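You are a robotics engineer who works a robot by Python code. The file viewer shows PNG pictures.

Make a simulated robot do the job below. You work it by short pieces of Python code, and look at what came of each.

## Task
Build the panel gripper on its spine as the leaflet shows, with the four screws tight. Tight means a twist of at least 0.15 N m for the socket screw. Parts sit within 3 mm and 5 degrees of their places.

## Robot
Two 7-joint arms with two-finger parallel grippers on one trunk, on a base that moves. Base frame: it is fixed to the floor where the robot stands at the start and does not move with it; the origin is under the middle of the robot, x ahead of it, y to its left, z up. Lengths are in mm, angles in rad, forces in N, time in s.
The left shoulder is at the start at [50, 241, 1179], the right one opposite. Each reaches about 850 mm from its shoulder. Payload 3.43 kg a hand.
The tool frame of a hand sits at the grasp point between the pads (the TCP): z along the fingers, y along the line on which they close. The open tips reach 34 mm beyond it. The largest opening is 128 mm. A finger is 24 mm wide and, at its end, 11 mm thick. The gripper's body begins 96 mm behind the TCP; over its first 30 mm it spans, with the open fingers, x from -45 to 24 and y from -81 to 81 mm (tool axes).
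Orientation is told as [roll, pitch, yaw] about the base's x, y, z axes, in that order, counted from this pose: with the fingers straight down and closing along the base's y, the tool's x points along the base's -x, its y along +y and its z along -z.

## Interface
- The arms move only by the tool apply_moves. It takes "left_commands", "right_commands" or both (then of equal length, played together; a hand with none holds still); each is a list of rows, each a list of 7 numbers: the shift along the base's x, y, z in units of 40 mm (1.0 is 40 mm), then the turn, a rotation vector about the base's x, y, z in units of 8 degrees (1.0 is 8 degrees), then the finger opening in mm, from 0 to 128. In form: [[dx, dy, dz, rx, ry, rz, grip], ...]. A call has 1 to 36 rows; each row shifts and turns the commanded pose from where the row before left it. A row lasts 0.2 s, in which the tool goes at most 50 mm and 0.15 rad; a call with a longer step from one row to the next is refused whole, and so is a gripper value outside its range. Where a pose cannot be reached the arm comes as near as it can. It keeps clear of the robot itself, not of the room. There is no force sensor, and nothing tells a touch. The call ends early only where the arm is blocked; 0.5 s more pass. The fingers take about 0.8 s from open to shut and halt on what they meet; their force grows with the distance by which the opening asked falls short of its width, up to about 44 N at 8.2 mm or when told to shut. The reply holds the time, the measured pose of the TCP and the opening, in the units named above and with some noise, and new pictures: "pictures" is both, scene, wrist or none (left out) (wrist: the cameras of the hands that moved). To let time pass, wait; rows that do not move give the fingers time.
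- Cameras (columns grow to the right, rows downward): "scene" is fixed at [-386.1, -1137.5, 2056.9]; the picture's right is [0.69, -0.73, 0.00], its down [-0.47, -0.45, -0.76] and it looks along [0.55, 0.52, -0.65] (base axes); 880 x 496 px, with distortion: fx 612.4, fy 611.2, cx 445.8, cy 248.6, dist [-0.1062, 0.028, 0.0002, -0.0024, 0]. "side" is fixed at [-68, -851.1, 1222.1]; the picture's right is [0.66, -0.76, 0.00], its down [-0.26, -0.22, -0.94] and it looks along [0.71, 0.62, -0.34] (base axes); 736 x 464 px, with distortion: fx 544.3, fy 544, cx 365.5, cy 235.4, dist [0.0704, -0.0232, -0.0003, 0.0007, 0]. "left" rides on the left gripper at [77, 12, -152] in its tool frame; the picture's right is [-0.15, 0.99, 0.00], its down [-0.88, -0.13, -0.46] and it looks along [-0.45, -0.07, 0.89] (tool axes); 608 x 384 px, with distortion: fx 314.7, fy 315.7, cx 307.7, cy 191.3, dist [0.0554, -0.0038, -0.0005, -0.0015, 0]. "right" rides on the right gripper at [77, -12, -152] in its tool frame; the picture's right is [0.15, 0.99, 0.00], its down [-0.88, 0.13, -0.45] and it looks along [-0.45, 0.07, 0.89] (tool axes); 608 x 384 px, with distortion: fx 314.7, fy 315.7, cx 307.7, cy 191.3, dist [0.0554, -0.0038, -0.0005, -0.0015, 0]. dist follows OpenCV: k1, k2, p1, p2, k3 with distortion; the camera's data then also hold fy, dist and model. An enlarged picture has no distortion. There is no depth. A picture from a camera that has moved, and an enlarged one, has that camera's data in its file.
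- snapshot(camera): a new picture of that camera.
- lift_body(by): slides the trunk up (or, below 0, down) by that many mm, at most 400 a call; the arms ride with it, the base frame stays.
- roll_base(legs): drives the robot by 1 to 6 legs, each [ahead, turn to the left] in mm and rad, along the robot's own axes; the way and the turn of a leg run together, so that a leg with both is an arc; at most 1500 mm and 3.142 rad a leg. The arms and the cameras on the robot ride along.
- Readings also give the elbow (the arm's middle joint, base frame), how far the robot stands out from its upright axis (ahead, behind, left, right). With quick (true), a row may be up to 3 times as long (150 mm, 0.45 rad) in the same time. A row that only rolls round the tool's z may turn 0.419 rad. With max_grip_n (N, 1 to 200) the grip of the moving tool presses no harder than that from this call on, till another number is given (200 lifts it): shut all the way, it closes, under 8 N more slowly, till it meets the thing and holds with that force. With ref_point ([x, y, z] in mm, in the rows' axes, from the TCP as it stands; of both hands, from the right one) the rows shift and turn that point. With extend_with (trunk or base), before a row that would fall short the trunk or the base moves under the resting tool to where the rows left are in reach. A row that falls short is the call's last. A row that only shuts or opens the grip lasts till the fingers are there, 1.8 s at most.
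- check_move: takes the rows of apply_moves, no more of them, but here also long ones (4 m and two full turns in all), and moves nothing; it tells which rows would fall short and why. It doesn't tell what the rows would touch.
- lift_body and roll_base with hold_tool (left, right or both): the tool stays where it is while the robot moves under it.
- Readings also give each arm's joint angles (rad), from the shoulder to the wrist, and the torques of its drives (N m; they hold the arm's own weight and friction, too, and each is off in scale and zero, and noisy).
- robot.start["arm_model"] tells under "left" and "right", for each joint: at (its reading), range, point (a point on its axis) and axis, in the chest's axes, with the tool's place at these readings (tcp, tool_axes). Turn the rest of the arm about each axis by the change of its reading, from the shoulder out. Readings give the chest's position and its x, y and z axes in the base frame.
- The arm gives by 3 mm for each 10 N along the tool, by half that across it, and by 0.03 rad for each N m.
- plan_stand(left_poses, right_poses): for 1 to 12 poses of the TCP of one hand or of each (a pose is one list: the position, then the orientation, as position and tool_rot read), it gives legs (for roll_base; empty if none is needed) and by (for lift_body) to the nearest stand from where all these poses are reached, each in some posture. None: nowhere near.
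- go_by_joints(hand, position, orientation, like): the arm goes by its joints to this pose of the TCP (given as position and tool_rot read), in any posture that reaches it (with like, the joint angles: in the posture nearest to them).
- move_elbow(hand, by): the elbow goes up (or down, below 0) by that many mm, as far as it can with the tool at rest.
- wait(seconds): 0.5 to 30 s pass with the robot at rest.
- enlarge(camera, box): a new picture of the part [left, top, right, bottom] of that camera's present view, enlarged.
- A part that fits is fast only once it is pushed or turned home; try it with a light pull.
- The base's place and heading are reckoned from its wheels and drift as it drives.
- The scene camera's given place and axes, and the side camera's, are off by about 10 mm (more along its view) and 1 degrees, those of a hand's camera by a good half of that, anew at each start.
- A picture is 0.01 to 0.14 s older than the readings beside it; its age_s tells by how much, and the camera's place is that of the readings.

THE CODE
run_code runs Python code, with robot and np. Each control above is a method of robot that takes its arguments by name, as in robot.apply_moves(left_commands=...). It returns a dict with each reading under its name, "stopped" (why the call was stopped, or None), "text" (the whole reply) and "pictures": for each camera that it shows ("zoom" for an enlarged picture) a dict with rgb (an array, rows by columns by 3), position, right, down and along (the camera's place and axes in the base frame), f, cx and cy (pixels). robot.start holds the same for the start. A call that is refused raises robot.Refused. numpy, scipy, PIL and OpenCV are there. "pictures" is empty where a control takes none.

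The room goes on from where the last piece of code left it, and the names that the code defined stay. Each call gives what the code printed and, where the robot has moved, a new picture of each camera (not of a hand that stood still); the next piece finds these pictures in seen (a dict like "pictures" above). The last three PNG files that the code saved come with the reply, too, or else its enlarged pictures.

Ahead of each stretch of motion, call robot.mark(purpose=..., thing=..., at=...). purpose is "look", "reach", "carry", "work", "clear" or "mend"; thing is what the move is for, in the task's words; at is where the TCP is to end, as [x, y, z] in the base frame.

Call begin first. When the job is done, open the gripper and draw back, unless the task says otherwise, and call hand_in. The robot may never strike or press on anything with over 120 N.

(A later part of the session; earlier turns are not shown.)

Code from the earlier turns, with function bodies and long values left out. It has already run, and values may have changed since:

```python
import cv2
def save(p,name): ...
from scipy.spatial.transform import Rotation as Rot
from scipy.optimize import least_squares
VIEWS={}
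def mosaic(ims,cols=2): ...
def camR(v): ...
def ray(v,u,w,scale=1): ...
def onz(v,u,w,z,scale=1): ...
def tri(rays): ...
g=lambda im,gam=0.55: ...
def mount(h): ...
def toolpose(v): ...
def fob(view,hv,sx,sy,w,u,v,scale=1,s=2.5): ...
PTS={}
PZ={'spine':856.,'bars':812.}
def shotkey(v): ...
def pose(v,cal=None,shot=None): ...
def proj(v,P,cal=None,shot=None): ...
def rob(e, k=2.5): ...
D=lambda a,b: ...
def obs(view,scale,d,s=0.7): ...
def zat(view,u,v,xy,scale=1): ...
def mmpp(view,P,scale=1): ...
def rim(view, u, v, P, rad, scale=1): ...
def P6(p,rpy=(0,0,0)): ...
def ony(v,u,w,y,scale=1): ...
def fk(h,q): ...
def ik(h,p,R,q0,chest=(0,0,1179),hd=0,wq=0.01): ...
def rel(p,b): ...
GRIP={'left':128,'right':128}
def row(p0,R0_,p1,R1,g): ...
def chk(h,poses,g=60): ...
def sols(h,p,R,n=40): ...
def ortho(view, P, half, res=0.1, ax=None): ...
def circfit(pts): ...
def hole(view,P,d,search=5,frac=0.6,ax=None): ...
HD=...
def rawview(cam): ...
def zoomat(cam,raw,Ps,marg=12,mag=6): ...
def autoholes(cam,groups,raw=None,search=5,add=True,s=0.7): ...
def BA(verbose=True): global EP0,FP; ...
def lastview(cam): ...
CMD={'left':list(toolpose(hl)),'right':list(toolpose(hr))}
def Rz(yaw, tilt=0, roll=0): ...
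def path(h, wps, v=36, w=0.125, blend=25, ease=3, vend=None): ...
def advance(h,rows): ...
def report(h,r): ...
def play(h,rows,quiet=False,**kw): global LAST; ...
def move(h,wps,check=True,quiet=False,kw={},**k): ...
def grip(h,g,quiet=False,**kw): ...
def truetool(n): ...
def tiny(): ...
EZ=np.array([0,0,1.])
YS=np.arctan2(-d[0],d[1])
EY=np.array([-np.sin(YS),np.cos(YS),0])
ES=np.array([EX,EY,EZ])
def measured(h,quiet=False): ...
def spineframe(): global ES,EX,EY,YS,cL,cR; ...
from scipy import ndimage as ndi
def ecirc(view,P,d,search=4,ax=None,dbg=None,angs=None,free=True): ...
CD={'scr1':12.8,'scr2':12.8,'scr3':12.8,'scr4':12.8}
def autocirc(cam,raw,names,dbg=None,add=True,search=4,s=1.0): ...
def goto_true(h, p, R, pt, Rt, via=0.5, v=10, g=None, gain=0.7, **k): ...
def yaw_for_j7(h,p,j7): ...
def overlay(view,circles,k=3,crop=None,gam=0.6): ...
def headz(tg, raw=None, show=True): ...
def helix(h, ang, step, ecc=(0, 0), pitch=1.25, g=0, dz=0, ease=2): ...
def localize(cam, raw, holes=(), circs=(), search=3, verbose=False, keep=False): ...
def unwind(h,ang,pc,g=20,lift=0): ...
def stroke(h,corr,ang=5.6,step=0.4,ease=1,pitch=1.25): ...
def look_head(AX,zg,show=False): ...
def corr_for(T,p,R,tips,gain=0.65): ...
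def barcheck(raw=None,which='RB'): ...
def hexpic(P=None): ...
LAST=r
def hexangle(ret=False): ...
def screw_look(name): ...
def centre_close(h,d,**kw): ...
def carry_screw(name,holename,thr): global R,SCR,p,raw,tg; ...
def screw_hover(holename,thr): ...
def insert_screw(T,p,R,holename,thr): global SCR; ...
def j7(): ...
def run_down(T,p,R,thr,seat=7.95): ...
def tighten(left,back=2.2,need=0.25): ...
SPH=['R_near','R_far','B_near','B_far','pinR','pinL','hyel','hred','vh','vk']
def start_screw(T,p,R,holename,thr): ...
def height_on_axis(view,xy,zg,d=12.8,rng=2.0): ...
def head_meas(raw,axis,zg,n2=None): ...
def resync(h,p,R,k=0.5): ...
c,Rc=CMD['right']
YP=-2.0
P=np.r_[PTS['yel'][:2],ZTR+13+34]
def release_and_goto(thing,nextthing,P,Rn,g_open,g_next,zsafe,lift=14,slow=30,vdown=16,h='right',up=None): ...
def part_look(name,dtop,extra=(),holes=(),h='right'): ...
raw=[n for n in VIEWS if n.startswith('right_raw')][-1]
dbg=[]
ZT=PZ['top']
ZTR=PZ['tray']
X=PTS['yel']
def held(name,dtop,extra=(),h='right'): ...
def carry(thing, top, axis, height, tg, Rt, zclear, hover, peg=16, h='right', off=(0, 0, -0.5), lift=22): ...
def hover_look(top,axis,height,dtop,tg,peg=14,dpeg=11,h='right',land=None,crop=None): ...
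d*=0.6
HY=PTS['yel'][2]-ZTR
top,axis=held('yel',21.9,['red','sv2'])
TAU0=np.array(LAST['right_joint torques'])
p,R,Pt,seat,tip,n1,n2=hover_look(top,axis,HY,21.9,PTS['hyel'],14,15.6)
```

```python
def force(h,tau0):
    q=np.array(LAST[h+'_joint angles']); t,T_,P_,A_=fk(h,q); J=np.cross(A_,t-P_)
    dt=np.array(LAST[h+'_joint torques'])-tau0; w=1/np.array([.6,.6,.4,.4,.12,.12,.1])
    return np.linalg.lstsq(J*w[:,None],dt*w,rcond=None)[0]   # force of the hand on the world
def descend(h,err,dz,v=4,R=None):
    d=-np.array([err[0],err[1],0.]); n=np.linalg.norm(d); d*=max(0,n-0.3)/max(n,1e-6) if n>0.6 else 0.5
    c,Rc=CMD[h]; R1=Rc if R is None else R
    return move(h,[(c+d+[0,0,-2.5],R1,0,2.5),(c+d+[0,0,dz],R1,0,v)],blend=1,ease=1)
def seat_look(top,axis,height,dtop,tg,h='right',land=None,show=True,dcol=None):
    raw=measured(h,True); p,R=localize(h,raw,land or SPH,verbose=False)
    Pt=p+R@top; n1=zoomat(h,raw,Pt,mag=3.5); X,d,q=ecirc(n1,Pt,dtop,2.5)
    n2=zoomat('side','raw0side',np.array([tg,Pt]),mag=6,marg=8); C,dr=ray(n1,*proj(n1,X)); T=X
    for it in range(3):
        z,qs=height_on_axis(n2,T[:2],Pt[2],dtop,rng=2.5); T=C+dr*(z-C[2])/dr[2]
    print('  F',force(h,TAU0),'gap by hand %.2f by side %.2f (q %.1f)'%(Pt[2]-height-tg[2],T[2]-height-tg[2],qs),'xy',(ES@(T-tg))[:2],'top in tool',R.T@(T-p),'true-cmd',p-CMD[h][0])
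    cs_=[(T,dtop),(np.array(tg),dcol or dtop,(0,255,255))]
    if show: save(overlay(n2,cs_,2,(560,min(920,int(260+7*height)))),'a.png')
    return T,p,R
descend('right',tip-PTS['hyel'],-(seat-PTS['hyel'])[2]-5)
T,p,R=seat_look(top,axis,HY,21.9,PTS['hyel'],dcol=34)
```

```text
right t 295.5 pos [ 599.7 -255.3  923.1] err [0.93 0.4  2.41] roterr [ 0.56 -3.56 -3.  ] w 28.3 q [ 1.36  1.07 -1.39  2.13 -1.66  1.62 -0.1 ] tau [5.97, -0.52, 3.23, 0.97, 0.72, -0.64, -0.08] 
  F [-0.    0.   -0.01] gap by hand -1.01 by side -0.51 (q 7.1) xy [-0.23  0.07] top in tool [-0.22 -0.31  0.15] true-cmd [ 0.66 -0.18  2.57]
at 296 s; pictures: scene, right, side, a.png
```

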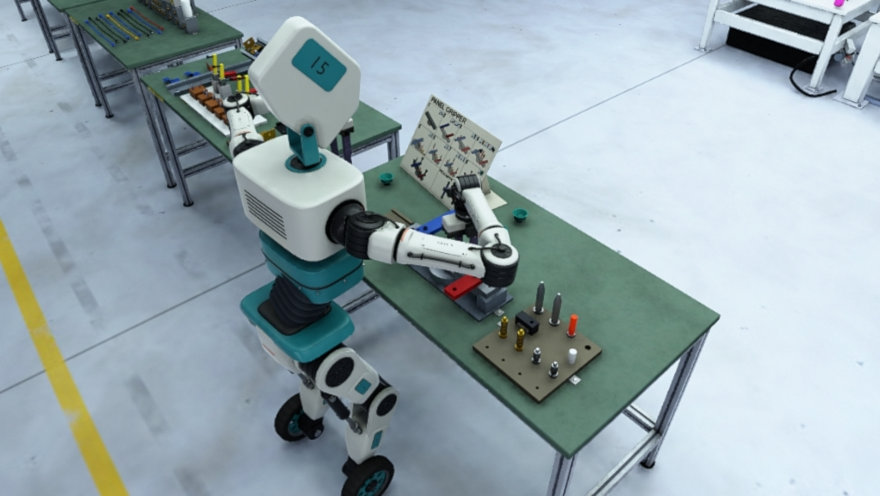

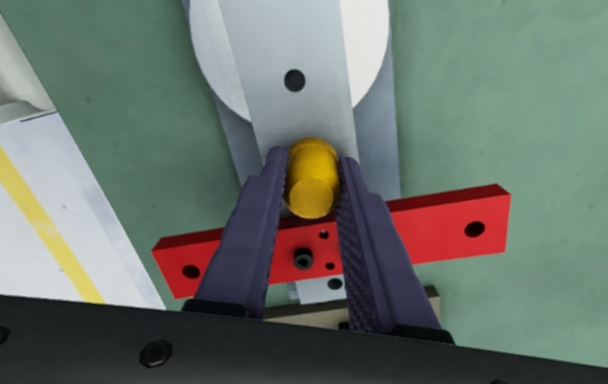

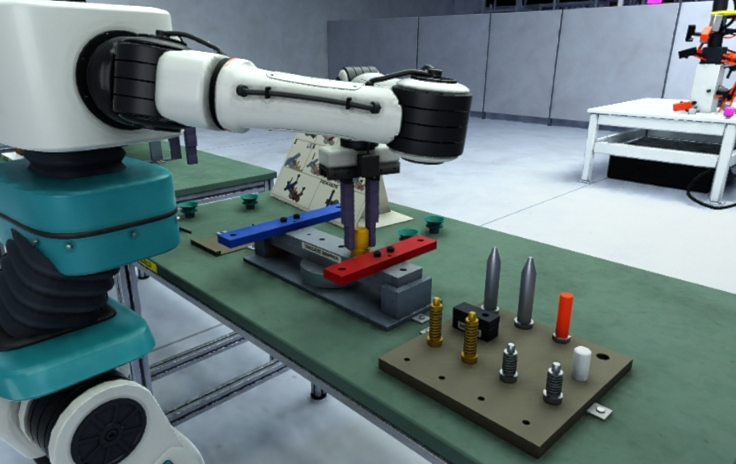

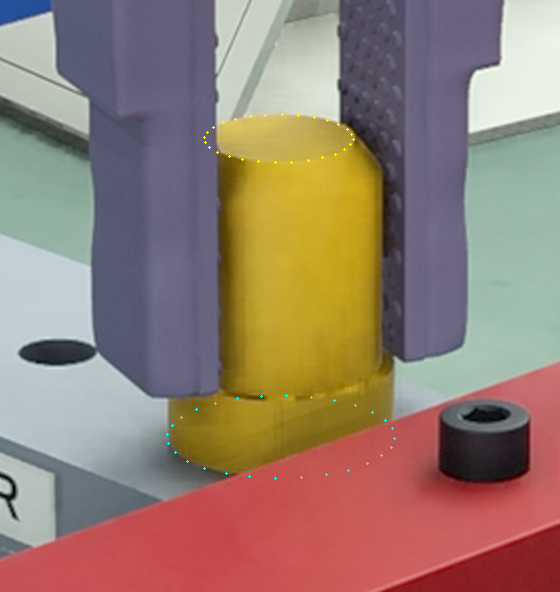

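```python
def force(h,tau0):
    q=np.array(LAST[h+'_joint angles']); t,T_,P_,A_=fk(h,q); J=np.cross(A_,t-P_)/1000
    dt=np.array(LAST[h+'_joint torques'])-tau0; w=1/np.array([.6,.6,.4,.4,.12,.12,.1])
    return np.linalg.lstsq(J*w[:,None],dt*w,rcond=None)[0]
print(force('right',TAU0))
def zrows(h,dz,n=None,g=0):
    n=n or max(1,int(np.ceil(abs(dz)/2.5))); return play(h,[[0,0,float(dz)/n/40,0,0,0,g]]*n,True)
robot.mark(purpose='work',thing='yellow part',at=[float(x) for x in p])
zrows('right',5.5)
T,p,R=seat_look(top,axis,HY,21.9,PTS['hyel'],dcol=34)
```

```text
[-1.29  3.84 -8.49]
  F [-1.8   3.07  4.25] gap by hand -1.08 by side -0.50 (q 6.7) xy [-0.18  0.13] top in tool [-0.19 -0.33  0.07] true-cmd [ 0.72 -0.16 -3.  ]
at 296 s; pictures: scene, side, a.png
```

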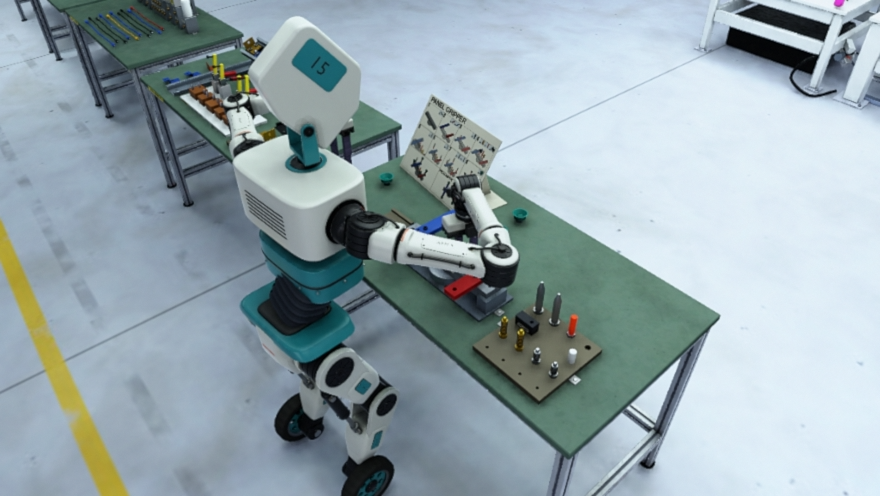

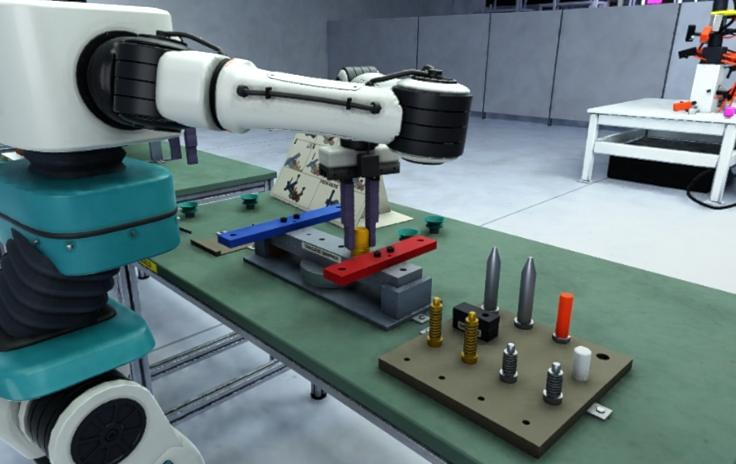

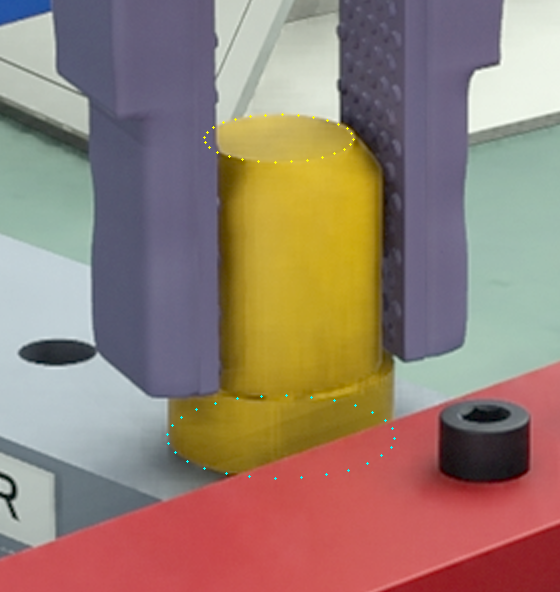

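```python
SPH=['R_near','R_far','B_near','B_far','pinR','pinL','hred','vh','vk']
c,Rc=CMD['right']; CMD['right']=[c+[0.3,0,-1.0],Rot.from_rotvec([0,0,-0.002]).as_matrix()@Rc]
PTS['thY']=np.r_[PTS['yel'][:2],ZTR]; HD['thY']=17.0
P=np.r_[PTS['red'][:2],ZTR+9.5+34]
release_and_goto('yellow part','red sensor',P,Rz(YP),42,32,985,lift=42,slow=70,vdown=20)
def part_look(name,extra=(),holes=(),h='right',show=True):
    raw=measured(h,True); p,R=localize(h,raw,list(holes),[name]+list(extra),verbose=True,keep=True)
    n1=zoomat(h,raw,PTS[name],mag=3.5); X,d,q=ecirc(n1,PTS[name],CD[name],3); print('  ',name,X-PTS[name],'d %.2f q %.2f'%(d,q),'in tool',R.T@(X-p),'tips above tray %.1f'%(p[2]-34-ZTR))
    n2=zoomat('side','raw0side',PTS[name]-[0,0,(PTS[name][2]-ZTR)/2],mag=5)
    if show: save(mosaic([overlay(n1,[(X,d)],1),overlay(n2,[(X,d)],1)]),'a.png')
    return X,p,R
X,p,R=part_look('red',['wht','sv1','sv2','pin2'])
```

```text
right t 301.9 pos [ 645.6 -602.2  859.7] err [ 0.2   1.57 -0.04] roterr [-0.99  2.65  2.  ] w 32.1 q [ 1.23  1.33 -1.41  1.18 -1.58  1.39 -1.3 ] tau [8.37, 3.92, 5.06, -0.01, 0.08, -0.06, 0.04] 
  loc ['sv1', 'pin2'] cost 2.6 tool [ 646.19 -603.27  860.73] tilt [-2.85 -1.18] true-cmd [0.79 0.49 0.99]
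   red [ 0.08 -1.07  0.  ] d 15.56 q 0.37 in tool [ -1.75  -0.08 -27.87] tips above tray 10.5
at 302 s; pictures: scene, right, side, a.png
```

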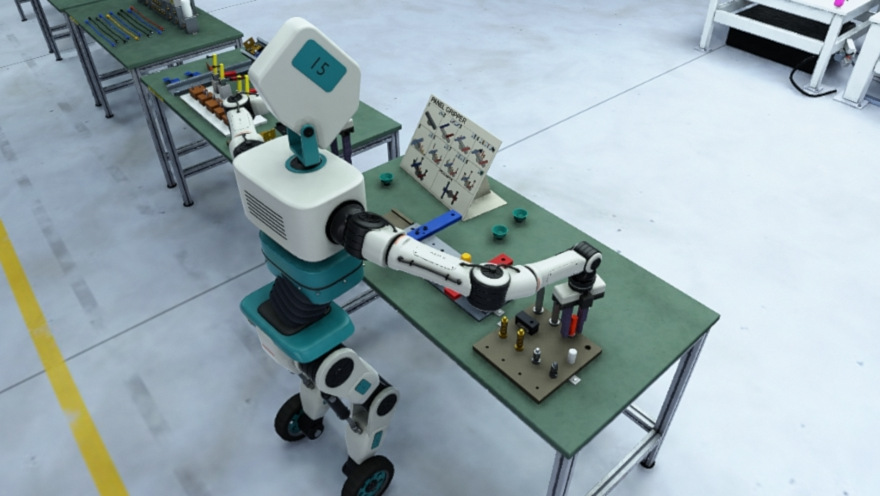

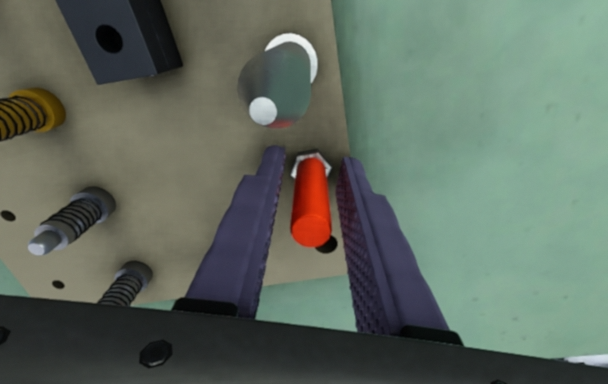

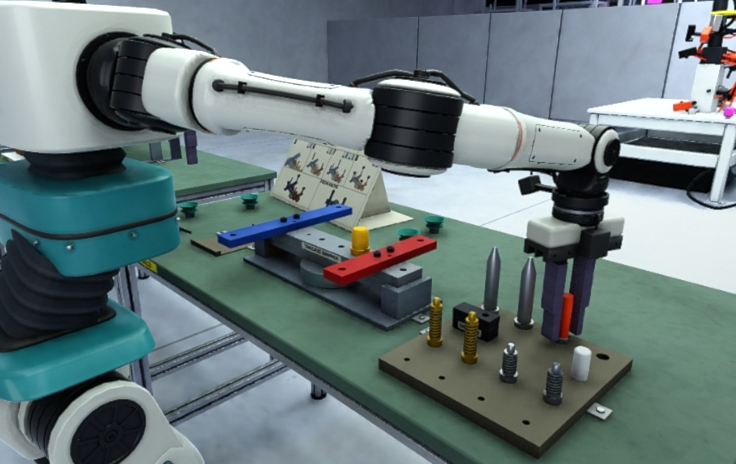

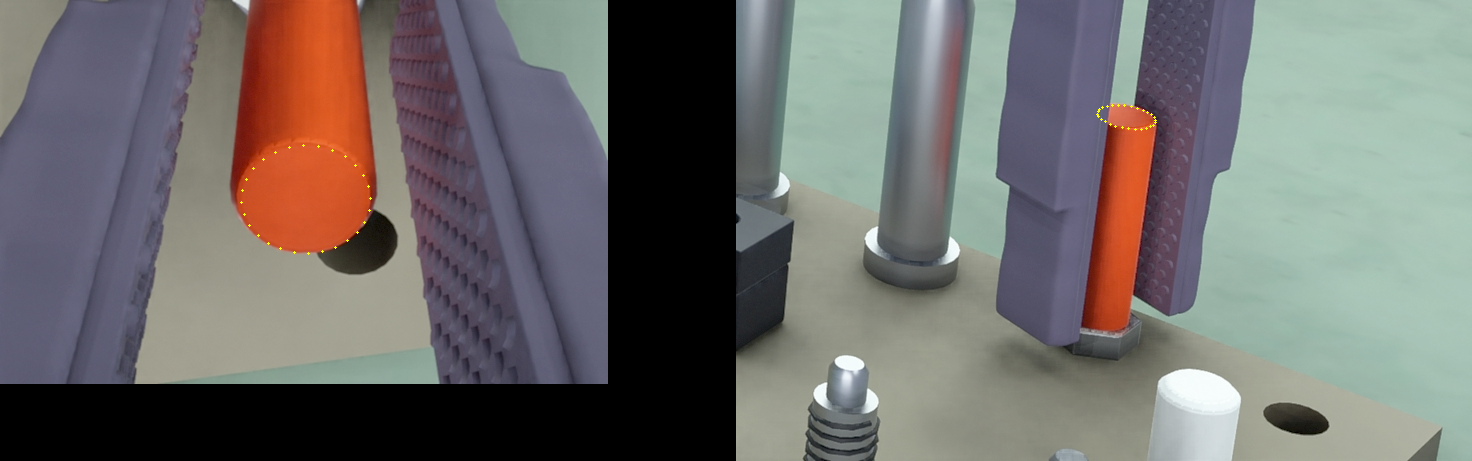

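```python
def frame(a):
    a=a/np.linalg.norm(a); x=np.cross([0,1,0],a); x/=np.linalg.norm(x); return np.array([x,np.cross(a,x),a]).T
def rev_points(C,prof,rims):
    # C: camera in the part's frame; returns points and tangents of outlines and rims
    Pn=[];Tn=[]; az=np.arctan2(C[1],C[0]); rho=np.hypot(C[0],C[1])
    for (z0,r0),(z1,r1) in zip(prof[:-1],prof[1:]):
        L=np.hypot(z1-z0,r1-r0)
        if abs(z1-z0)<1.5 or L<2: continue
        nr,nz=(z1-z0)/L,-(r1-r0)/L
        for s in np.linspace(0,1,max(3,int(L/1.2)))[1:-1]:
            z=z0+(z1-z0)*s; r=r0+(r1-r0)*s; k=(nr*r+nz*(z-C[2]))/(nr*rho)
            if abs(k)>=1: continue
            for sg in(1,-1):
                t=az+sg*np.arccos(k); Pn.append([r*np.cos(t),r*np.sin(t),z]); Tn.append([(r1-r0)/L*np.cos(t),(r1-r0)/L*np.sin(t),(z1-z0)/L])
    for z,r in rims:
        for t in np.linspace(0,2*np.pi,max(24,int(r*5)),endpoint=False): Pn.append([r*np.cos(t),r*np.sin(t),z]); Tn.append([-np.sin(t),np.cos(t),0])
    Pn=np.array(Pn); Tn=np.array(Tn); d=C-Pn; d/=np.linalg.norm(d,axis=1)[:,None]
    S=Pn[:,None]+d[:,None]*np.arange(0.6,130,0.5)[None,:,None]; pz=np.array([q[0] for q in prof])+np.arange(len(prof))*1e-6; pr=[q[1] for q in prof]
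    vis=~(np.hypot(S[...,0],S[...,1])<np.interp(S[...,2],pz,pr,left=0,right=0)-0.25).any(1)
    return Pn[vis],Tn[vis]
def finger_hidden(C,X,tool):
    if tool is None: return np.zeros(len(X),bool)
    p,R,w=tool; Xl=(X-p)@R; Cl=(C-p)@R; d=Cl-Xl; d/=np.linalg.norm(d,axis=1)[:,None]
    S=Xl[:,None]+d[:,None]*np.arange(0,150,0.7)[None,:,None]; ay=np.abs(S[...,1])
    f=(np.abs(S[...,0])<12.8)&(ay>w/2-0.9)&(ay<w/2+np.where(S[...,2]>0,12,18))&(S[...,2]<35)&(S[...,2]>-96)
    b=(S[...,2]<-93)&(S[...,2]>-140)&(S[...,0]<27)&(S[...,0]>-47)&(ay<83)
    return (f|b).any(1)
def fit_rev(views,part,P0,a0=EZ,tool=None,sig=(2,2,1.0,0.02),zmin=-99,ranges=(2.2,1.0,0.5,0.4),show=None):
    prof,rims=PROF[part]; P0=np.array(P0,float); F0=frame(np.array(a0,float)); x=np.zeros(5); G={}
    for n in views:
        im=cv2.GaussianBlur(np.sqrt(VIEWS[n]['rgb'].astype(np.float32)+4),(0,0),0.8); G[n]=(cv2.Sobel(im,cv2.CV_32F,1,0,ksize=3),cv2.Sobel(im,cv2.CV_32F,0,1,ksize=3))
    st=lambda x:(P0+x[:3],Rot.from_rotvec([x[3],x[4],0]).as_matrix()@F0)
    for rg_ in ranges:
        P,F=st(x); M=[]
        for n in views:
            v=VIEWS[n]; C,Rc=pose(v); L,Tn=rev_points((C-P)@F,prof,rims); X=L@F.T+P; k=~finger_hidden(C,X,tool)&(L[:,2]>zmin); L,Tn,X=L[k],Tn[k],X[k]
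            if len(X)==0: continue
            uv=proj(n,X); tv=proj(n,X+0.1*Tn@F.T)-uv; tv/=np.linalg.norm(tv,axis=1)[:,None]+1e-9; nv=np.c_[-tv[:,1],tv[:,0]]
            mm=np.linalg.norm(P-C)/v['f']; t=np.linspace(-1,1,41)*max(rg_/mm,2.0); Sx=uv[:,:1]+nv[:,:1]*t; Sy=uv[:,1:]+nv[:,1:]*t; H,W=v['rgb'].shape[:2]
            g_=np.sqrt(sum((ndi.map_coordinates(G[n][0][...,c_],[Sy,Sx],order=1)*nv[:,:1]+ndi.map_coordinates(G[n][1][...,c_],[Sy,Sx],order=1)*nv[:,1:])**2 for c_ in range(3)))
            j=(g_*np.exp(-0.5*(np.linspace(-1,1,41)/0.9)**2)).argmax(1); gm=g_[np.arange(len(j)),j]
            k=(j>0)&(j<40)&(gm>1.0)&(uv[:,0]>3)&(uv[:,0]<W-4)&(uv[:,1]>3)&(uv[:,1]<H-4)
            M.append((n,L[k],nv[k],(uv+nv*t[j][:,None])[k],np.minimum(gm[k],4)/4,mm))
        def f(x):
            P,F=st(x); r=[w*rob(((proj(n,L@F.T+P)-e)*nv).sum(1)*mm/0.15,0.7)*0.35 for n,L,nv,e,w,mm in M]
            return np.concatenate(r+[x/np.array([sig[0],sig[1],sig[2],sig[3],sig[3]])])
        s=least_squares(f,x,x_scale=[1,1,1,.02,.02]); x=s.x
    P,F=st(x); sdv=np.sqrt(np.diag(np.linalg.inv(s.jac.T@s.jac)))
    info=[(n.split('_')[0],len(L),round(float(np.median(np.abs(((proj(n,L@F.T+P)-e)*nv).sum(1))*mm)),2)) for n,L,nv,e,w,mm in M if len(L)]
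    print('  fit',part,info,'sd',sdv*[1,1,1,1000,1000])
    if show is not None:
        for n in views:
            C,_=pose(VIEWS[n]); L,Tn=rev_points((C-P)@F,prof,rims); X=L@F.T+P; X=X[~finger_hidden(C,X,tool)&(L[:,2]>zmin)]; k=1.5
            im=cv2.resize((255*(VIEWS[n]['rgb']/255.)**0.7).astype(np.uint8),None,fx=k,fy=k,interpolation=cv2.INTER_CUBIC)
            if len(X)==0: continue
            uv=(proj(n,X)+.5)*k-.5
            for u in uv: cv2.circle(im,(int(round(u[0])),int(round(u[1]))),1,(0,255,255),-1)
            lo=np.maximum(uv.min(0)-[70,40],0).astype(int); hi=(uv.max(0)+[70,60]).astype(int); show.append(im[lo[1]:hi[1],lo[0]:hi[0]])
    return P,F[:,2]
def hcat(ims):
    h=max(i.shape[0] for i in ims); return np.hstack([np.pad(i,((0,h-i.shape[0]),(0,4),(0,0))) for i in ims])
HR=72.3
PROF={'red':([(0,0),(0,10.5),(6,10.5),(6,8.9),(HR-1.5,8.9),(HR,7.4),(HR,0)],[(HR-1.0,8.6)])}
def views_of(h,raw,P,height,side=True,scene=False,marg=14):
    Ps=np.array([P+[0,0,-14],P+[0,0,height]]); vs=[zoomat(h,raw,Ps,marg=32,mag=4)]
    if side: vs.append(zoomat('side','raw0side',Ps,marg=marg,mag=6))
    if scene: vs.append(zoomat('scene','raw0scene',Ps,marg=marg,mag=6))
    return vs
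raw=[n for n in VIEWS if n.startswith('right_raw')][-1]
S0=np.r_[PTS['red'][:2],ZTR+0.4]; sh=[]
vs=views_of('right',raw,S0,HR,scene=True); P,a=fit_rev(vs,'red',S0,tool=(p,R,32),zmin=6.5,show=sh); print(P-S0,a*1000,'top in tool',R.T@(P+a*HR-p),'seat in tool',R.T@(P-p))
save(hcat(sh),'a.png')
```

```text
fit red [('right', 143, 0.04), ('side', 71, 0.08), ('scene', 77, 0.1)] sd [0.1  0.11 0.1  2.2  1.95]
[ 0.09 -0.13  0.45] [  -1.78   -2.36 1000.  ] top in tool [ -1.1   -0.51 -28.65] seat in tool [-0.81 -0.26 43.65]
at 302 s; pictures: a.png
```

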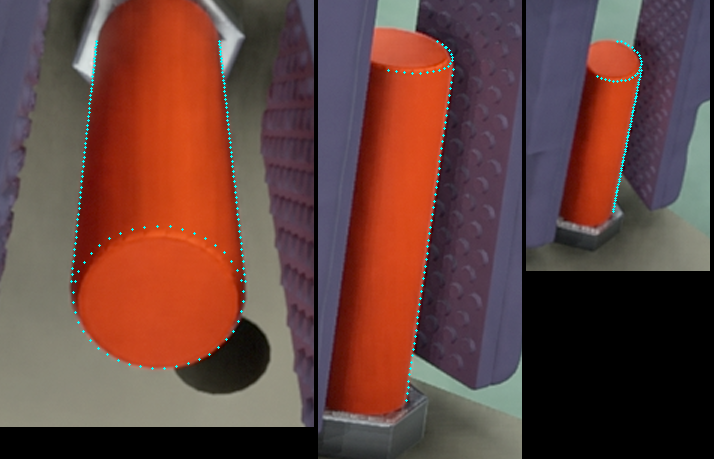

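```python
PROF['red']=([(-12,0),(-12,4.3),(-10.5,5.8),(0,5.8),(0,10.5),(6,10.5),(6,8.9),(HR-1.5,8.9),(HR,7.4),(HR,0)],[(HR-1.0,8.6)])
HEI={'red':HR}
def inhand(h,part,P,a,holes,circs,zmin=1,scene=True,show=True,keep=False):
    raw=measured(h,True); p,R=localize(h,raw,list(holes),list(circs),verbose=True,keep=keep); sh=[]
    if callable(P): P,a=P(p,R)
    vs=views_of(h,raw,P,HEI[part],scene=scene); P,a=fit_rev(vs,part,P,a,tool=(p,R,LAST[h+'_width']+(1 if GRIP[h]==0 else 0)),zmin=zmin,show=sh)
    print('  seat in tool',R.T@(P-p),'axis in tool',1000*R.T@a,'axis',1000*a[:2])
    if show: save(hcat(sh),'a.png')
    return p,R,P,a
def carry2(thing,seat,tg,Rt,zclear,hover,peg=12,h='right',off=(0.6,0,-0.5),lift=20,via=None):
    hov=np.array(tg)+[0,0,hover]-Rt@seat-np.array(off); zs=zclear+peg-(Rt@seat)[2]; c=CMD[h][0]; zs=max(zs,hov[2]+10)
    robot.mark(purpose='carry',thing=thing,at=[float(hov[0]),float(hov[1]),float(hov[2]-hover)])
    b1=max(5,min(35,zs-c[2]-lift)); b2=max(5,min(35,zs-hov[2]-4))
    wps=[(c+[0,0,lift],None,0,10),([c[0],c[1],zs],None,0,28)]; bl=[4,b1]
    if via is not None: wps.append(([via[0][0],via[0][1],zs],via[1],0,34)); bl.append(60)
    r=move(h,wps+[([hov[0],hov[1],zs],Rt,0,34),(hov,Rt,0,18)],blend=bl+[b2],w=0.14)
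    global TAU0; TAU0=np.array(r[h+'_joint torques']); return r
def hover2(part,seat,axis,tg,h='right',land=None,peg=12,zmin=-99):
    p,R,P,a=inhand(h,part,lambda p,R:(p+R@seat,R@axis),None,land or SPH,[],zmin=zmin)
    tip=P-a*peg; print('  seat rel',ES@(P-tg),'tip rel',ES@(tip-tg)); return p,R,P,a,tip
d=P+a*30-p; d[2]=0; d*=0.6; d[2]=-1.0
centre_close('right',d)
p,R,P,a=inhand('right','red',P,a,[],['sv1','pin2'],zmin=6.5,show=False)
seat,axis=R.T@(P-p),R.T@a
carry2('red sensor',seat,PTS['hred'],Rz(YP),940,18)
SPH=['R_near','R_far','B_near','B_far','pinR','pinL','vh','vk']
p,R,P,a,tip=hover2('red',seat,axis,PTS['hred'])
```

```text
right t 302.7 pos [ 644.7 -602.2  856.9] err [-0.25  1.98 -1.84] roterr [-0.99  2.65  2.  ] w 20.7 q [ 1.23  1.33 -1.41  1.18 -1.58  1.39 -1.3 ] tau [8.67, 3.5, 5.06, -0.23, 0.05, 0.04, -0.02] 
  loc ['sv1', 'pin2'] cost 7.3 tool [ 646.1  -603.28  859.07] tilt [-2.61 -1.4 ] true-cmd [1.16 0.9  0.33]
  fit red [('right', 88, 0.06), ('side', 65, 0.09), ('scene', 71, 0.14)] sd [0.12 0.12 0.11 2.28 2.33]
  seat in tool [-0.56 -0.25 41.99] axis in tool [  -0.24   -3.91 -999.99] axis [-0.7   1.59]
right t 307.8 pos [ 603.8 -204.   937.9] err [0.44 1.79 1.34] roterr [-0.99  2.65  2.  ] w 20.7 q [ 1.44  0.91 -1.42  2.1  -1.62  1.66  0.04] tau [10.68, 0.17, 5.41, 0.19, 0.0, 0.0, -0.07] 
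  loc ['R_far', 'vh'] cost 3.1 tool [ 603.57 -203.57  936.91] tilt [-1.28 -1.3 ] true-cmd [0.22 2.21 0.36]
  fit red [('right', 112, 0.06), ('side', 84, 0.07), ('scene', 9, 0.49)] sd [0.12 0.19 0.12 2.97 2.2 ]
  seat in tool [-0.94 -0.16 40.67] axis in tool [   -1.7     -2.51 -1000.  ] axis [-1.29  0.15]
  seat rel [-0.67  1.75 20.18] tip rel [-0.66  1.75  8.18]
at 308 s; pictures: scene, right, side, a.png
```

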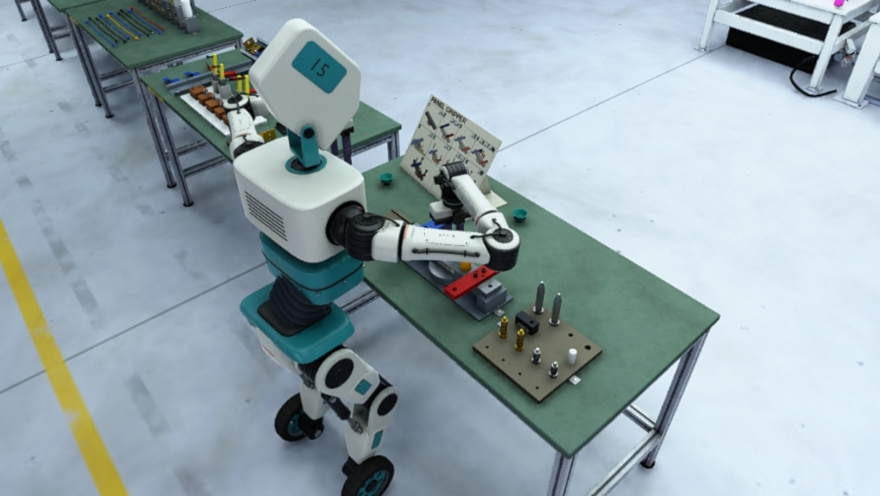

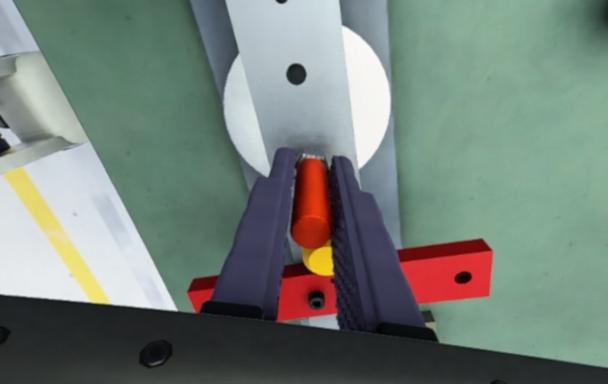

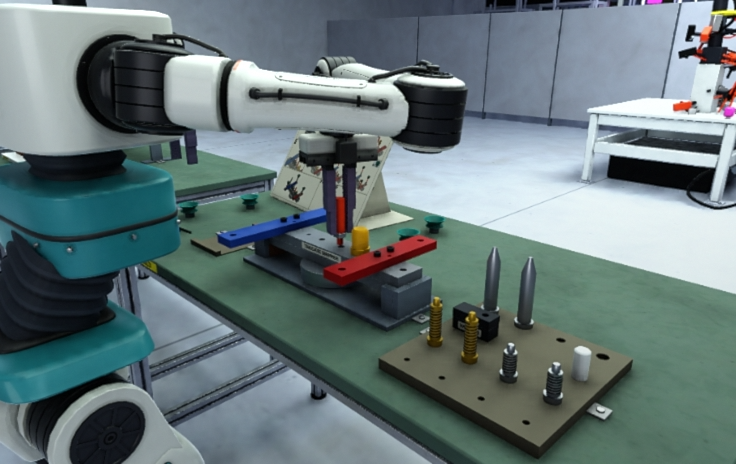

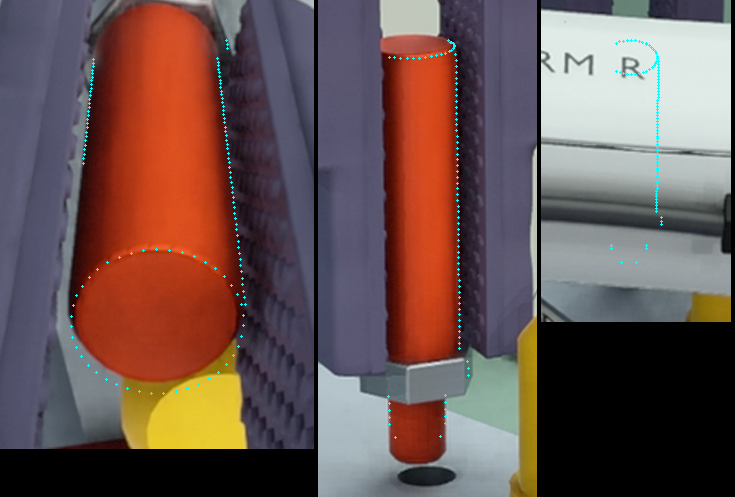

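```python
PROF['red']=([(-13,0),(-13,4.3),(-11.5,5.8),(0,5.8),(0,10.5),(8,10.5),(8,8.9),(HR-1.5,8.9),(HR,7.4),(HR,0)],[(HR-1.0,8.6),(-11.5,5.8),(-13,4.3)])
raw=[n for n in VIEWS if n.startswith('right_raw')][-1]
vs=views_of('right',raw,P,HR); sh=[]
P,a=fit_rev(vs,'red',P,Rot.from_rotvec([-0.01,0,0]).apply(a),tool=(p,R,21.7),sig=(2,2,1,0.04),ranges=(2.5,2,1.2,0.8,0.5,0.4),show=sh)
tip=P-a*13; print('seat in tool',R.T@(P-p),'axis',1000*ES@a,'seat rel',ES@(P-PTS['hred']),'tip rel',ES@(tip-PTS['hred']))
n3=zoomat('side','raw0side',P,mag=6)
save(hcat(sh+[overlay(n3,[(PTS['hred'],12,(0,255,255)),(tip+a*1.5,11.6,(0,255,0))],4,(500,560))]),'a.png')
```

```text
fit red [('right', 114, 0.07), ('side', 104, 0.08)] sd [0.12 0.17 0.13 2.9  2.31]
seat in tool [-1.14 -0.19 40.39] axis [  0.91   3.37 999.99] seat rel [-0.77  1.57 20.45] tip rel [-0.78  1.53  7.45]
at 308 s; pictures: a.png
```

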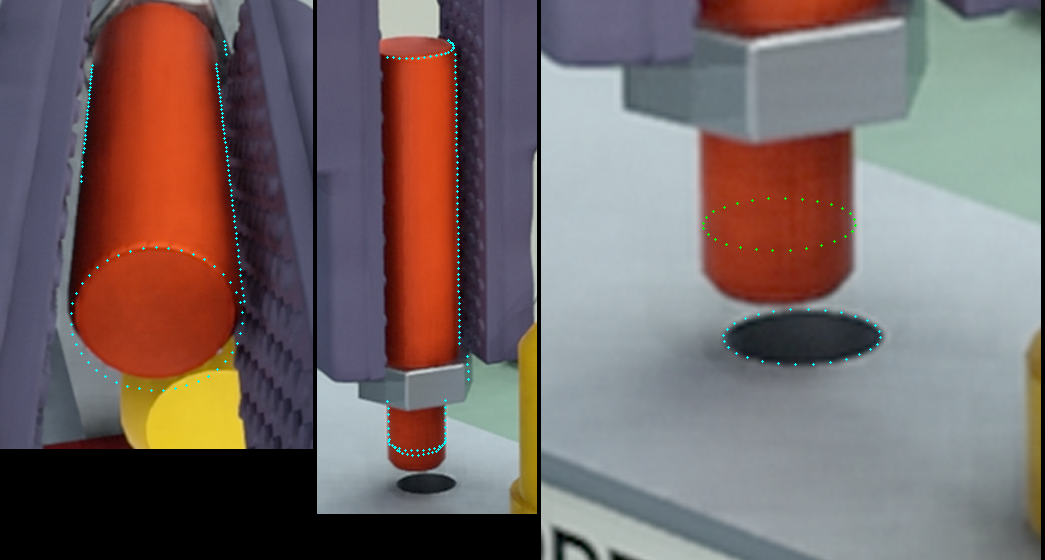

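```python
PROF['red']=([(-16,0),(-16,4.3),(-14.5,5.8),(0,5.8),(0,10.5),(8,10.5),(8,8.9),(HR-1.5,8.9),(HR,7.4),(HR,0)],[(HR,7.4),(-16,4.3)])
def descend(h,err,dz,v=4,R=None,first=1.8):
    d=-np.array([err[0],err[1],0.]); n=np.linalg.norm(d); d*=max(0,n-0.3)/max(n,1e-6) if n>0.6 else 0.5
    c,Rc=CMD[h]; R1=Rc if R is None else R
    return move(h,[(c+d+[0,0,-first],R1,0,2.0),(c+d+[0,0,dz],R1,0,v)],blend=0.8,ease=1)
descend('right',ES.T@np.array([-0.7,1.8,0]),-19.9-4.5)
print('F',force('right',TAU0))
p,R,P,a=inhand('right','red',PTS['hred'],EZ,SPH,[],zmin=8,scene=False,show=False); print('seat rel',ES@(P-PTS['hred']))
n3=zoomat('side','raw0side',PTS['hred']+[0,0,30],mag=6)
save(overlay(n3,[(PTS['hred'],25,(0,255,255)),(PTS['hred']+[0,0,HR],14.8,(0,255,0))],2.5,(500,760)),'a.png')
```

```text
right t 309.6 pos [ 603.8 -206.2  916.2] err [-0.02  1.15  4.04] roterr [-3.14  0.34  0.  ] w 20.7 q [ 1.39  0.92 -1.44  2.1  -1.67  1.62  0.04] tau [7.15, 0.36, 2.77, -0.33, -0.3, -0.37, -0.09] 
F [  1.73   0.88 -11.19]
  loc ['R_far', 'vh'] cost 3.0 tool [ 603.84 -205.73  916.44] tilt [ 1.34 -1.13] true-cmd [0.03 1.62 4.29]
  fit red [('right', 104, 0.09), ('side', 78, 0.09)] sd [0.16 0.26 0.1  4.35 2.9 ]
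  seat in tool [-0.56 -0.33 40.49] axis in tool [  -5.5     1.57 -999.98] axis [-1.6  -4.06]
seat rel [-0.15  0.01 -0.12]
at 310 s; pictures: scene, right, side, a.png
```

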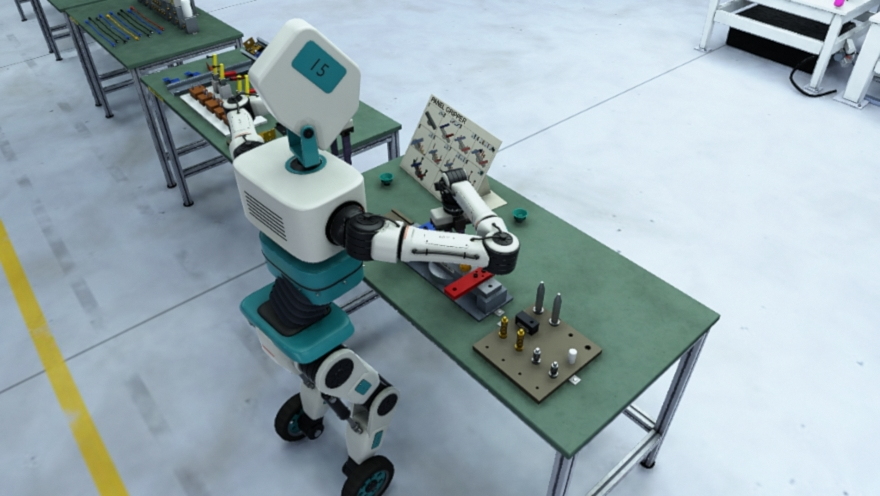

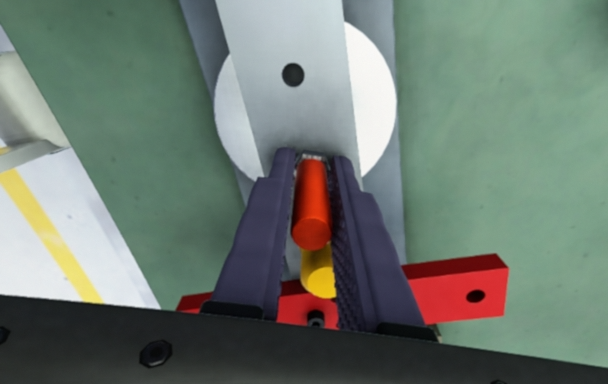

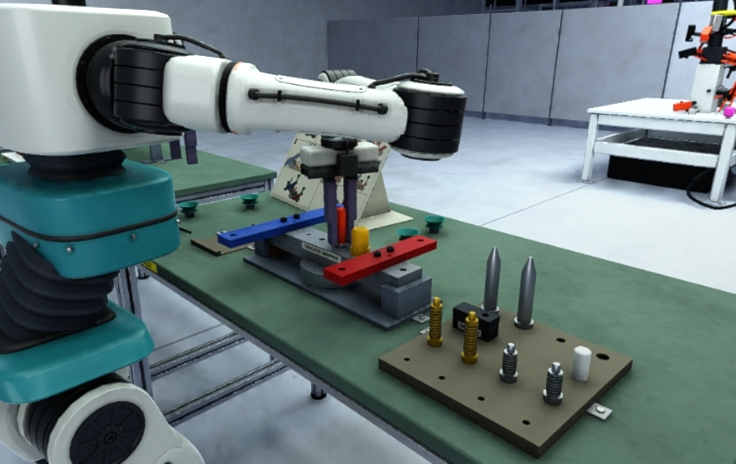

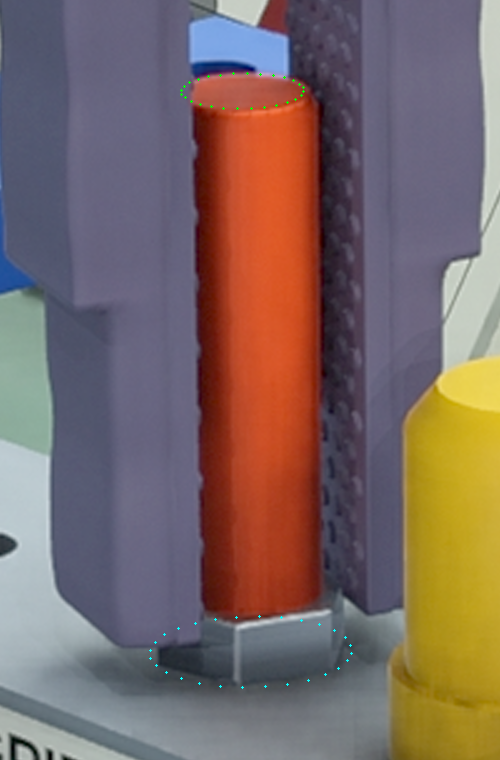

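```python
def pulltest(h,thing,part,tg,up,land=None,zmin=8):
    robot.mark(purpose='work',thing=thing,at=[float(x) for x in CMD[h][0]+[0,0,up-1.5]])
    zrows(h,up); F=force(h,TAU0)
    p,R,P,a=inhand(h,part,tg,EZ,land or SPH,[],zmin=zmin,scene=False,show=False); print('  pull F',F,'seat rel',ES@(P-tg)); return P[2]-tg[2],F,p,R
gap,F,p,R=pulltest('right','red sensor','red',PTS['hred'],5.5)
if gap<0.4 and F[2]>2:
    c,Rc=CMD['right']; CMD['right']=[c+[0.2,0.8,0.2],Rc]
    vc=np.mean([PTS[k] for k in('vA','vB','vC','vD')],0); dv=PTS['vA']+PTS['vB']-PTS['vC']-PTS['vD']; yv=np.arctan2(-dv[0],dv[1]); print(vc,yv,ES@(PTS['vhole']-vc))
    release_and_goto('red sensor','vacuum valve',np.r_[vc[:2],ZTR+12+34],Rz(yv-np.pi/2),34,42,1000,lift=68,slow=50,vdown=18)
    raw=measured('right',True); p,R=localize('right',raw,['vhole','th1','th2'],['br1','br2','pin1','pin2'],verbose=True,keep=True); print('valve top centre in tool',R.T@(vc-p))
    n1=zoomat('right',raw,vc,mag=2.2)
    im=VIEWS[n1]['rgb'].copy(); im=(255*(im/255.)**0.6).astype(np.uint8)
    for k in('vA','vB','vC','vD'): cv2.circle(im,tuple(int(round(x)) for x in proj(n1,PTS[k])),2,(255,255,0),-1)
    save(cv2.resize(im,None,fx=1.5,fy=1.5,interpolation=cv2.INTER_CUBIC),'a.png')
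```

```text
loc ['R_far', 'vh'] cost 2.9 tool [ 603.9  -205.74  916.51] tilt [-0.16 -1.2 ] true-cmd [ 0.08  1.61 -1.14]
  fit red [('right', 125, 0.08), ('side', 78, 0.09)] sd [0.14 0.25 0.1  4.33 2.58]
  seat in tool [-0.41 -0.24 40.5 ] axis in tool [  -7.99    0.14 -999.97] axis [-2.55 -6.3 ]
  pull F [-0.74 -0.62  3.39] seat rel [-0.03  0.13 -0.05]
[ 583.69 -498.57  850.77] -0.0830050982873254 [  0.14 -15.92   0.01]
right t 315.7 pos [ 582.9 -497.7  860.8] err [-0.79  0.87 -1.44] roterr [ 1.99 -0.16  1.8 ] w 42.4 q [ 1.19  1.54 -1.42  1.78 -1.63  1.34 -1.24] tau [6.03, 3.76, 5.61, 0.14, 0.06, 0.02, -0.06] 
  loc ['vhole', 'th1', 'th2', 'br1', 'br2', 'pin1'] cost 21.1 tool [ 584.08 -497.73  862.04] tilt [-0.    4.44] true-cmd [ 0.39  0.84 -0.2 ]
valve top centre in tool [-0.92 -0.32 11.27]
at 316 s; pictures: scene, right, side, a.png
```

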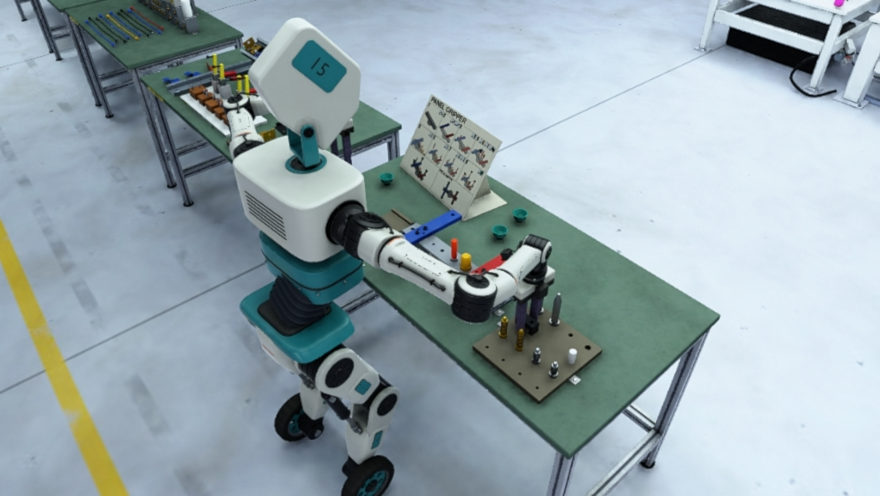

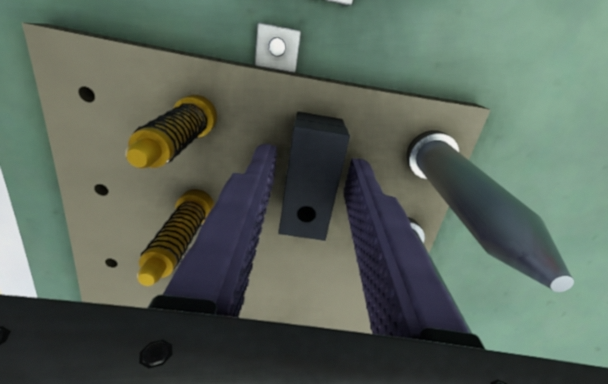

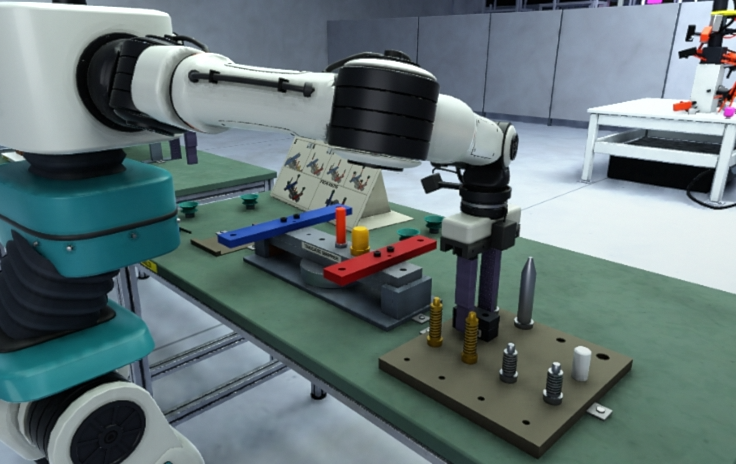

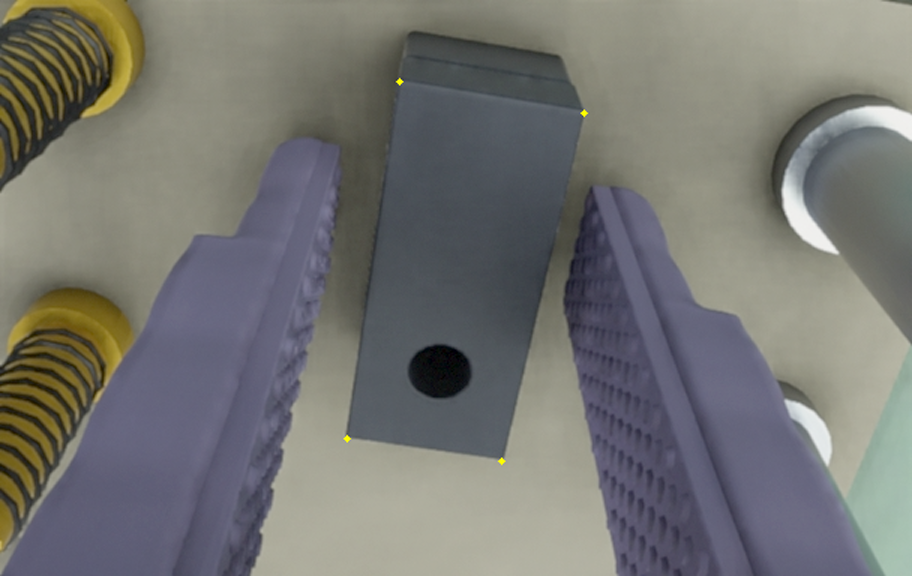

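```python
centre_close('right',np.zeros(3))
raw=measured('right',True); p,R=localize('right',raw,['th1','th2'],['br1','br2','pin1'],verbose=True)
n1=zoomat('right',raw,PTS['vhole'],mag=4.5); X,d,q=ecirc(n1,PTS['vhole'],10.4,2); print(X-PTS['vhole'],d,q)
HV=PZ['valve']-ZTR-0.4
vtop=R.T@(vc+(X-PTS['vhole'])-p); vh_t=R.T@(X-p); vseat=vtop+R.T@np.array([0,0,-HV]); print(vtop,vseat,HV)
vt=(PTS['vk']+PTS['vh'])/2
Rv=Rz(YS-np.pi/2)
carry2('vacuum valve',vseat,vt,Rv,960,22,peg=16,off=(0.3,0.5,0))
SPH=['R_near','R_far','B_near','B_far','pinR','pinL','B_sn']
PTS['hdLn']=np.r_[600.72,-53.2,ZT+7.8]; PTS['hdLf']=np.r_[632.65,-55.95,ZT+7.8]; PTS['redT']=PTS['hred']+[0,0,HR]; PTS['yelT']=PTS['hyel']+[0,0,HY-0.5]
CD.update({'hdLn':12.8,'hdLf':12.8,'redT':14.8,'yelT':21.9}); SPH.remove('B_sn')
raw=measured('right',True); p,R=localize('right',raw,SPH,['hdLn','hdLf','redT'],verbose=True)
n1=zoomat('right',raw,p+R@vtop,mag=2.2); n2=zoomat('side','raw0side',vt+[0,0,25],mag=6)
n3=zoomat('side','raw0side',vc-[0,0,34],mag=6)
save(cv2.resize((255*(VIEWS[n2]['rgb']/255.)**0.6).astype(np.uint8),None,fx=2,fy=2,interpolation=cv2.INTER_CUBIC),'a.png')
for nm,s,dd in(('k',20,9),('h',-20,13)):
    Pq=np.r_[vc[:2],ZTR]+s*EY; b=hole(n3,Pq,dd,6); print(nm,None if b is None else (ES@(b[0]-vc),b[1]))
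    n4=zoomat('scene','raw0scene',Pq); b=hole(n4,Pq,dd,6); print(nm,None if b is None else (ES@(b[0]-vc),b[1]))
```

```text
right t 316.7 pos [ 583.  -497.6  860.9] err [-0.69  0.97 -1.34] roterr [ 1.99 -0.16  1.8 ] w 27.5 q [ 1.19  1.54 -1.42  1.78 -1.63  1.34 -1.24] tau [6.12, 3.68, 5.52, 0.15, 0.04, 0.06, -0.05] 
  loc ['th1', 'th2', 'br1', 'br2', 'pin1'] cost 20.7 tool [ 584.18 -497.7   861.87] tilt [0.15 4.68] true-cmd [ 0.49  0.87 -0.37]
[-0.08  0.14  0.  ] 10.482309435301596 0.7583333333333333
[-0.82 -0.51 11.1 ] [-0.98 -0.52 45.23] 34.129999999999974
right t 322.0 pos [ 610.7 -130.8  943. ] err [ 0.67  1.2  -0.32] roterr [ 1.   -0.09 -3.9 ] w 27.5 q [ 1.49  0.67 -1.48  2.02 -1.61  1.64 -0.14] tau [12.22, -0.45, 5.86, 0.0, -0.01, -0.04, -0.02] 
  loc ['hdLn', 'hdLf'] cost 1.8 tool [ 610.98 -131.38  943.27] tilt [-0.04  1.02] true-cmd [ 0.95  0.62 -0.06]
k None
k (array([  0.57,  20.61, -34.53]), np.float64(8.860807863997074))
h (array([  1.11, -19.25, -34.53]), np.float64(12.909457541901546))
h (array([  0.62, -19.42, -34.53]), np.float64(12.798793584993913))
at 322 s; pictures: scene, right, side, a.png
```

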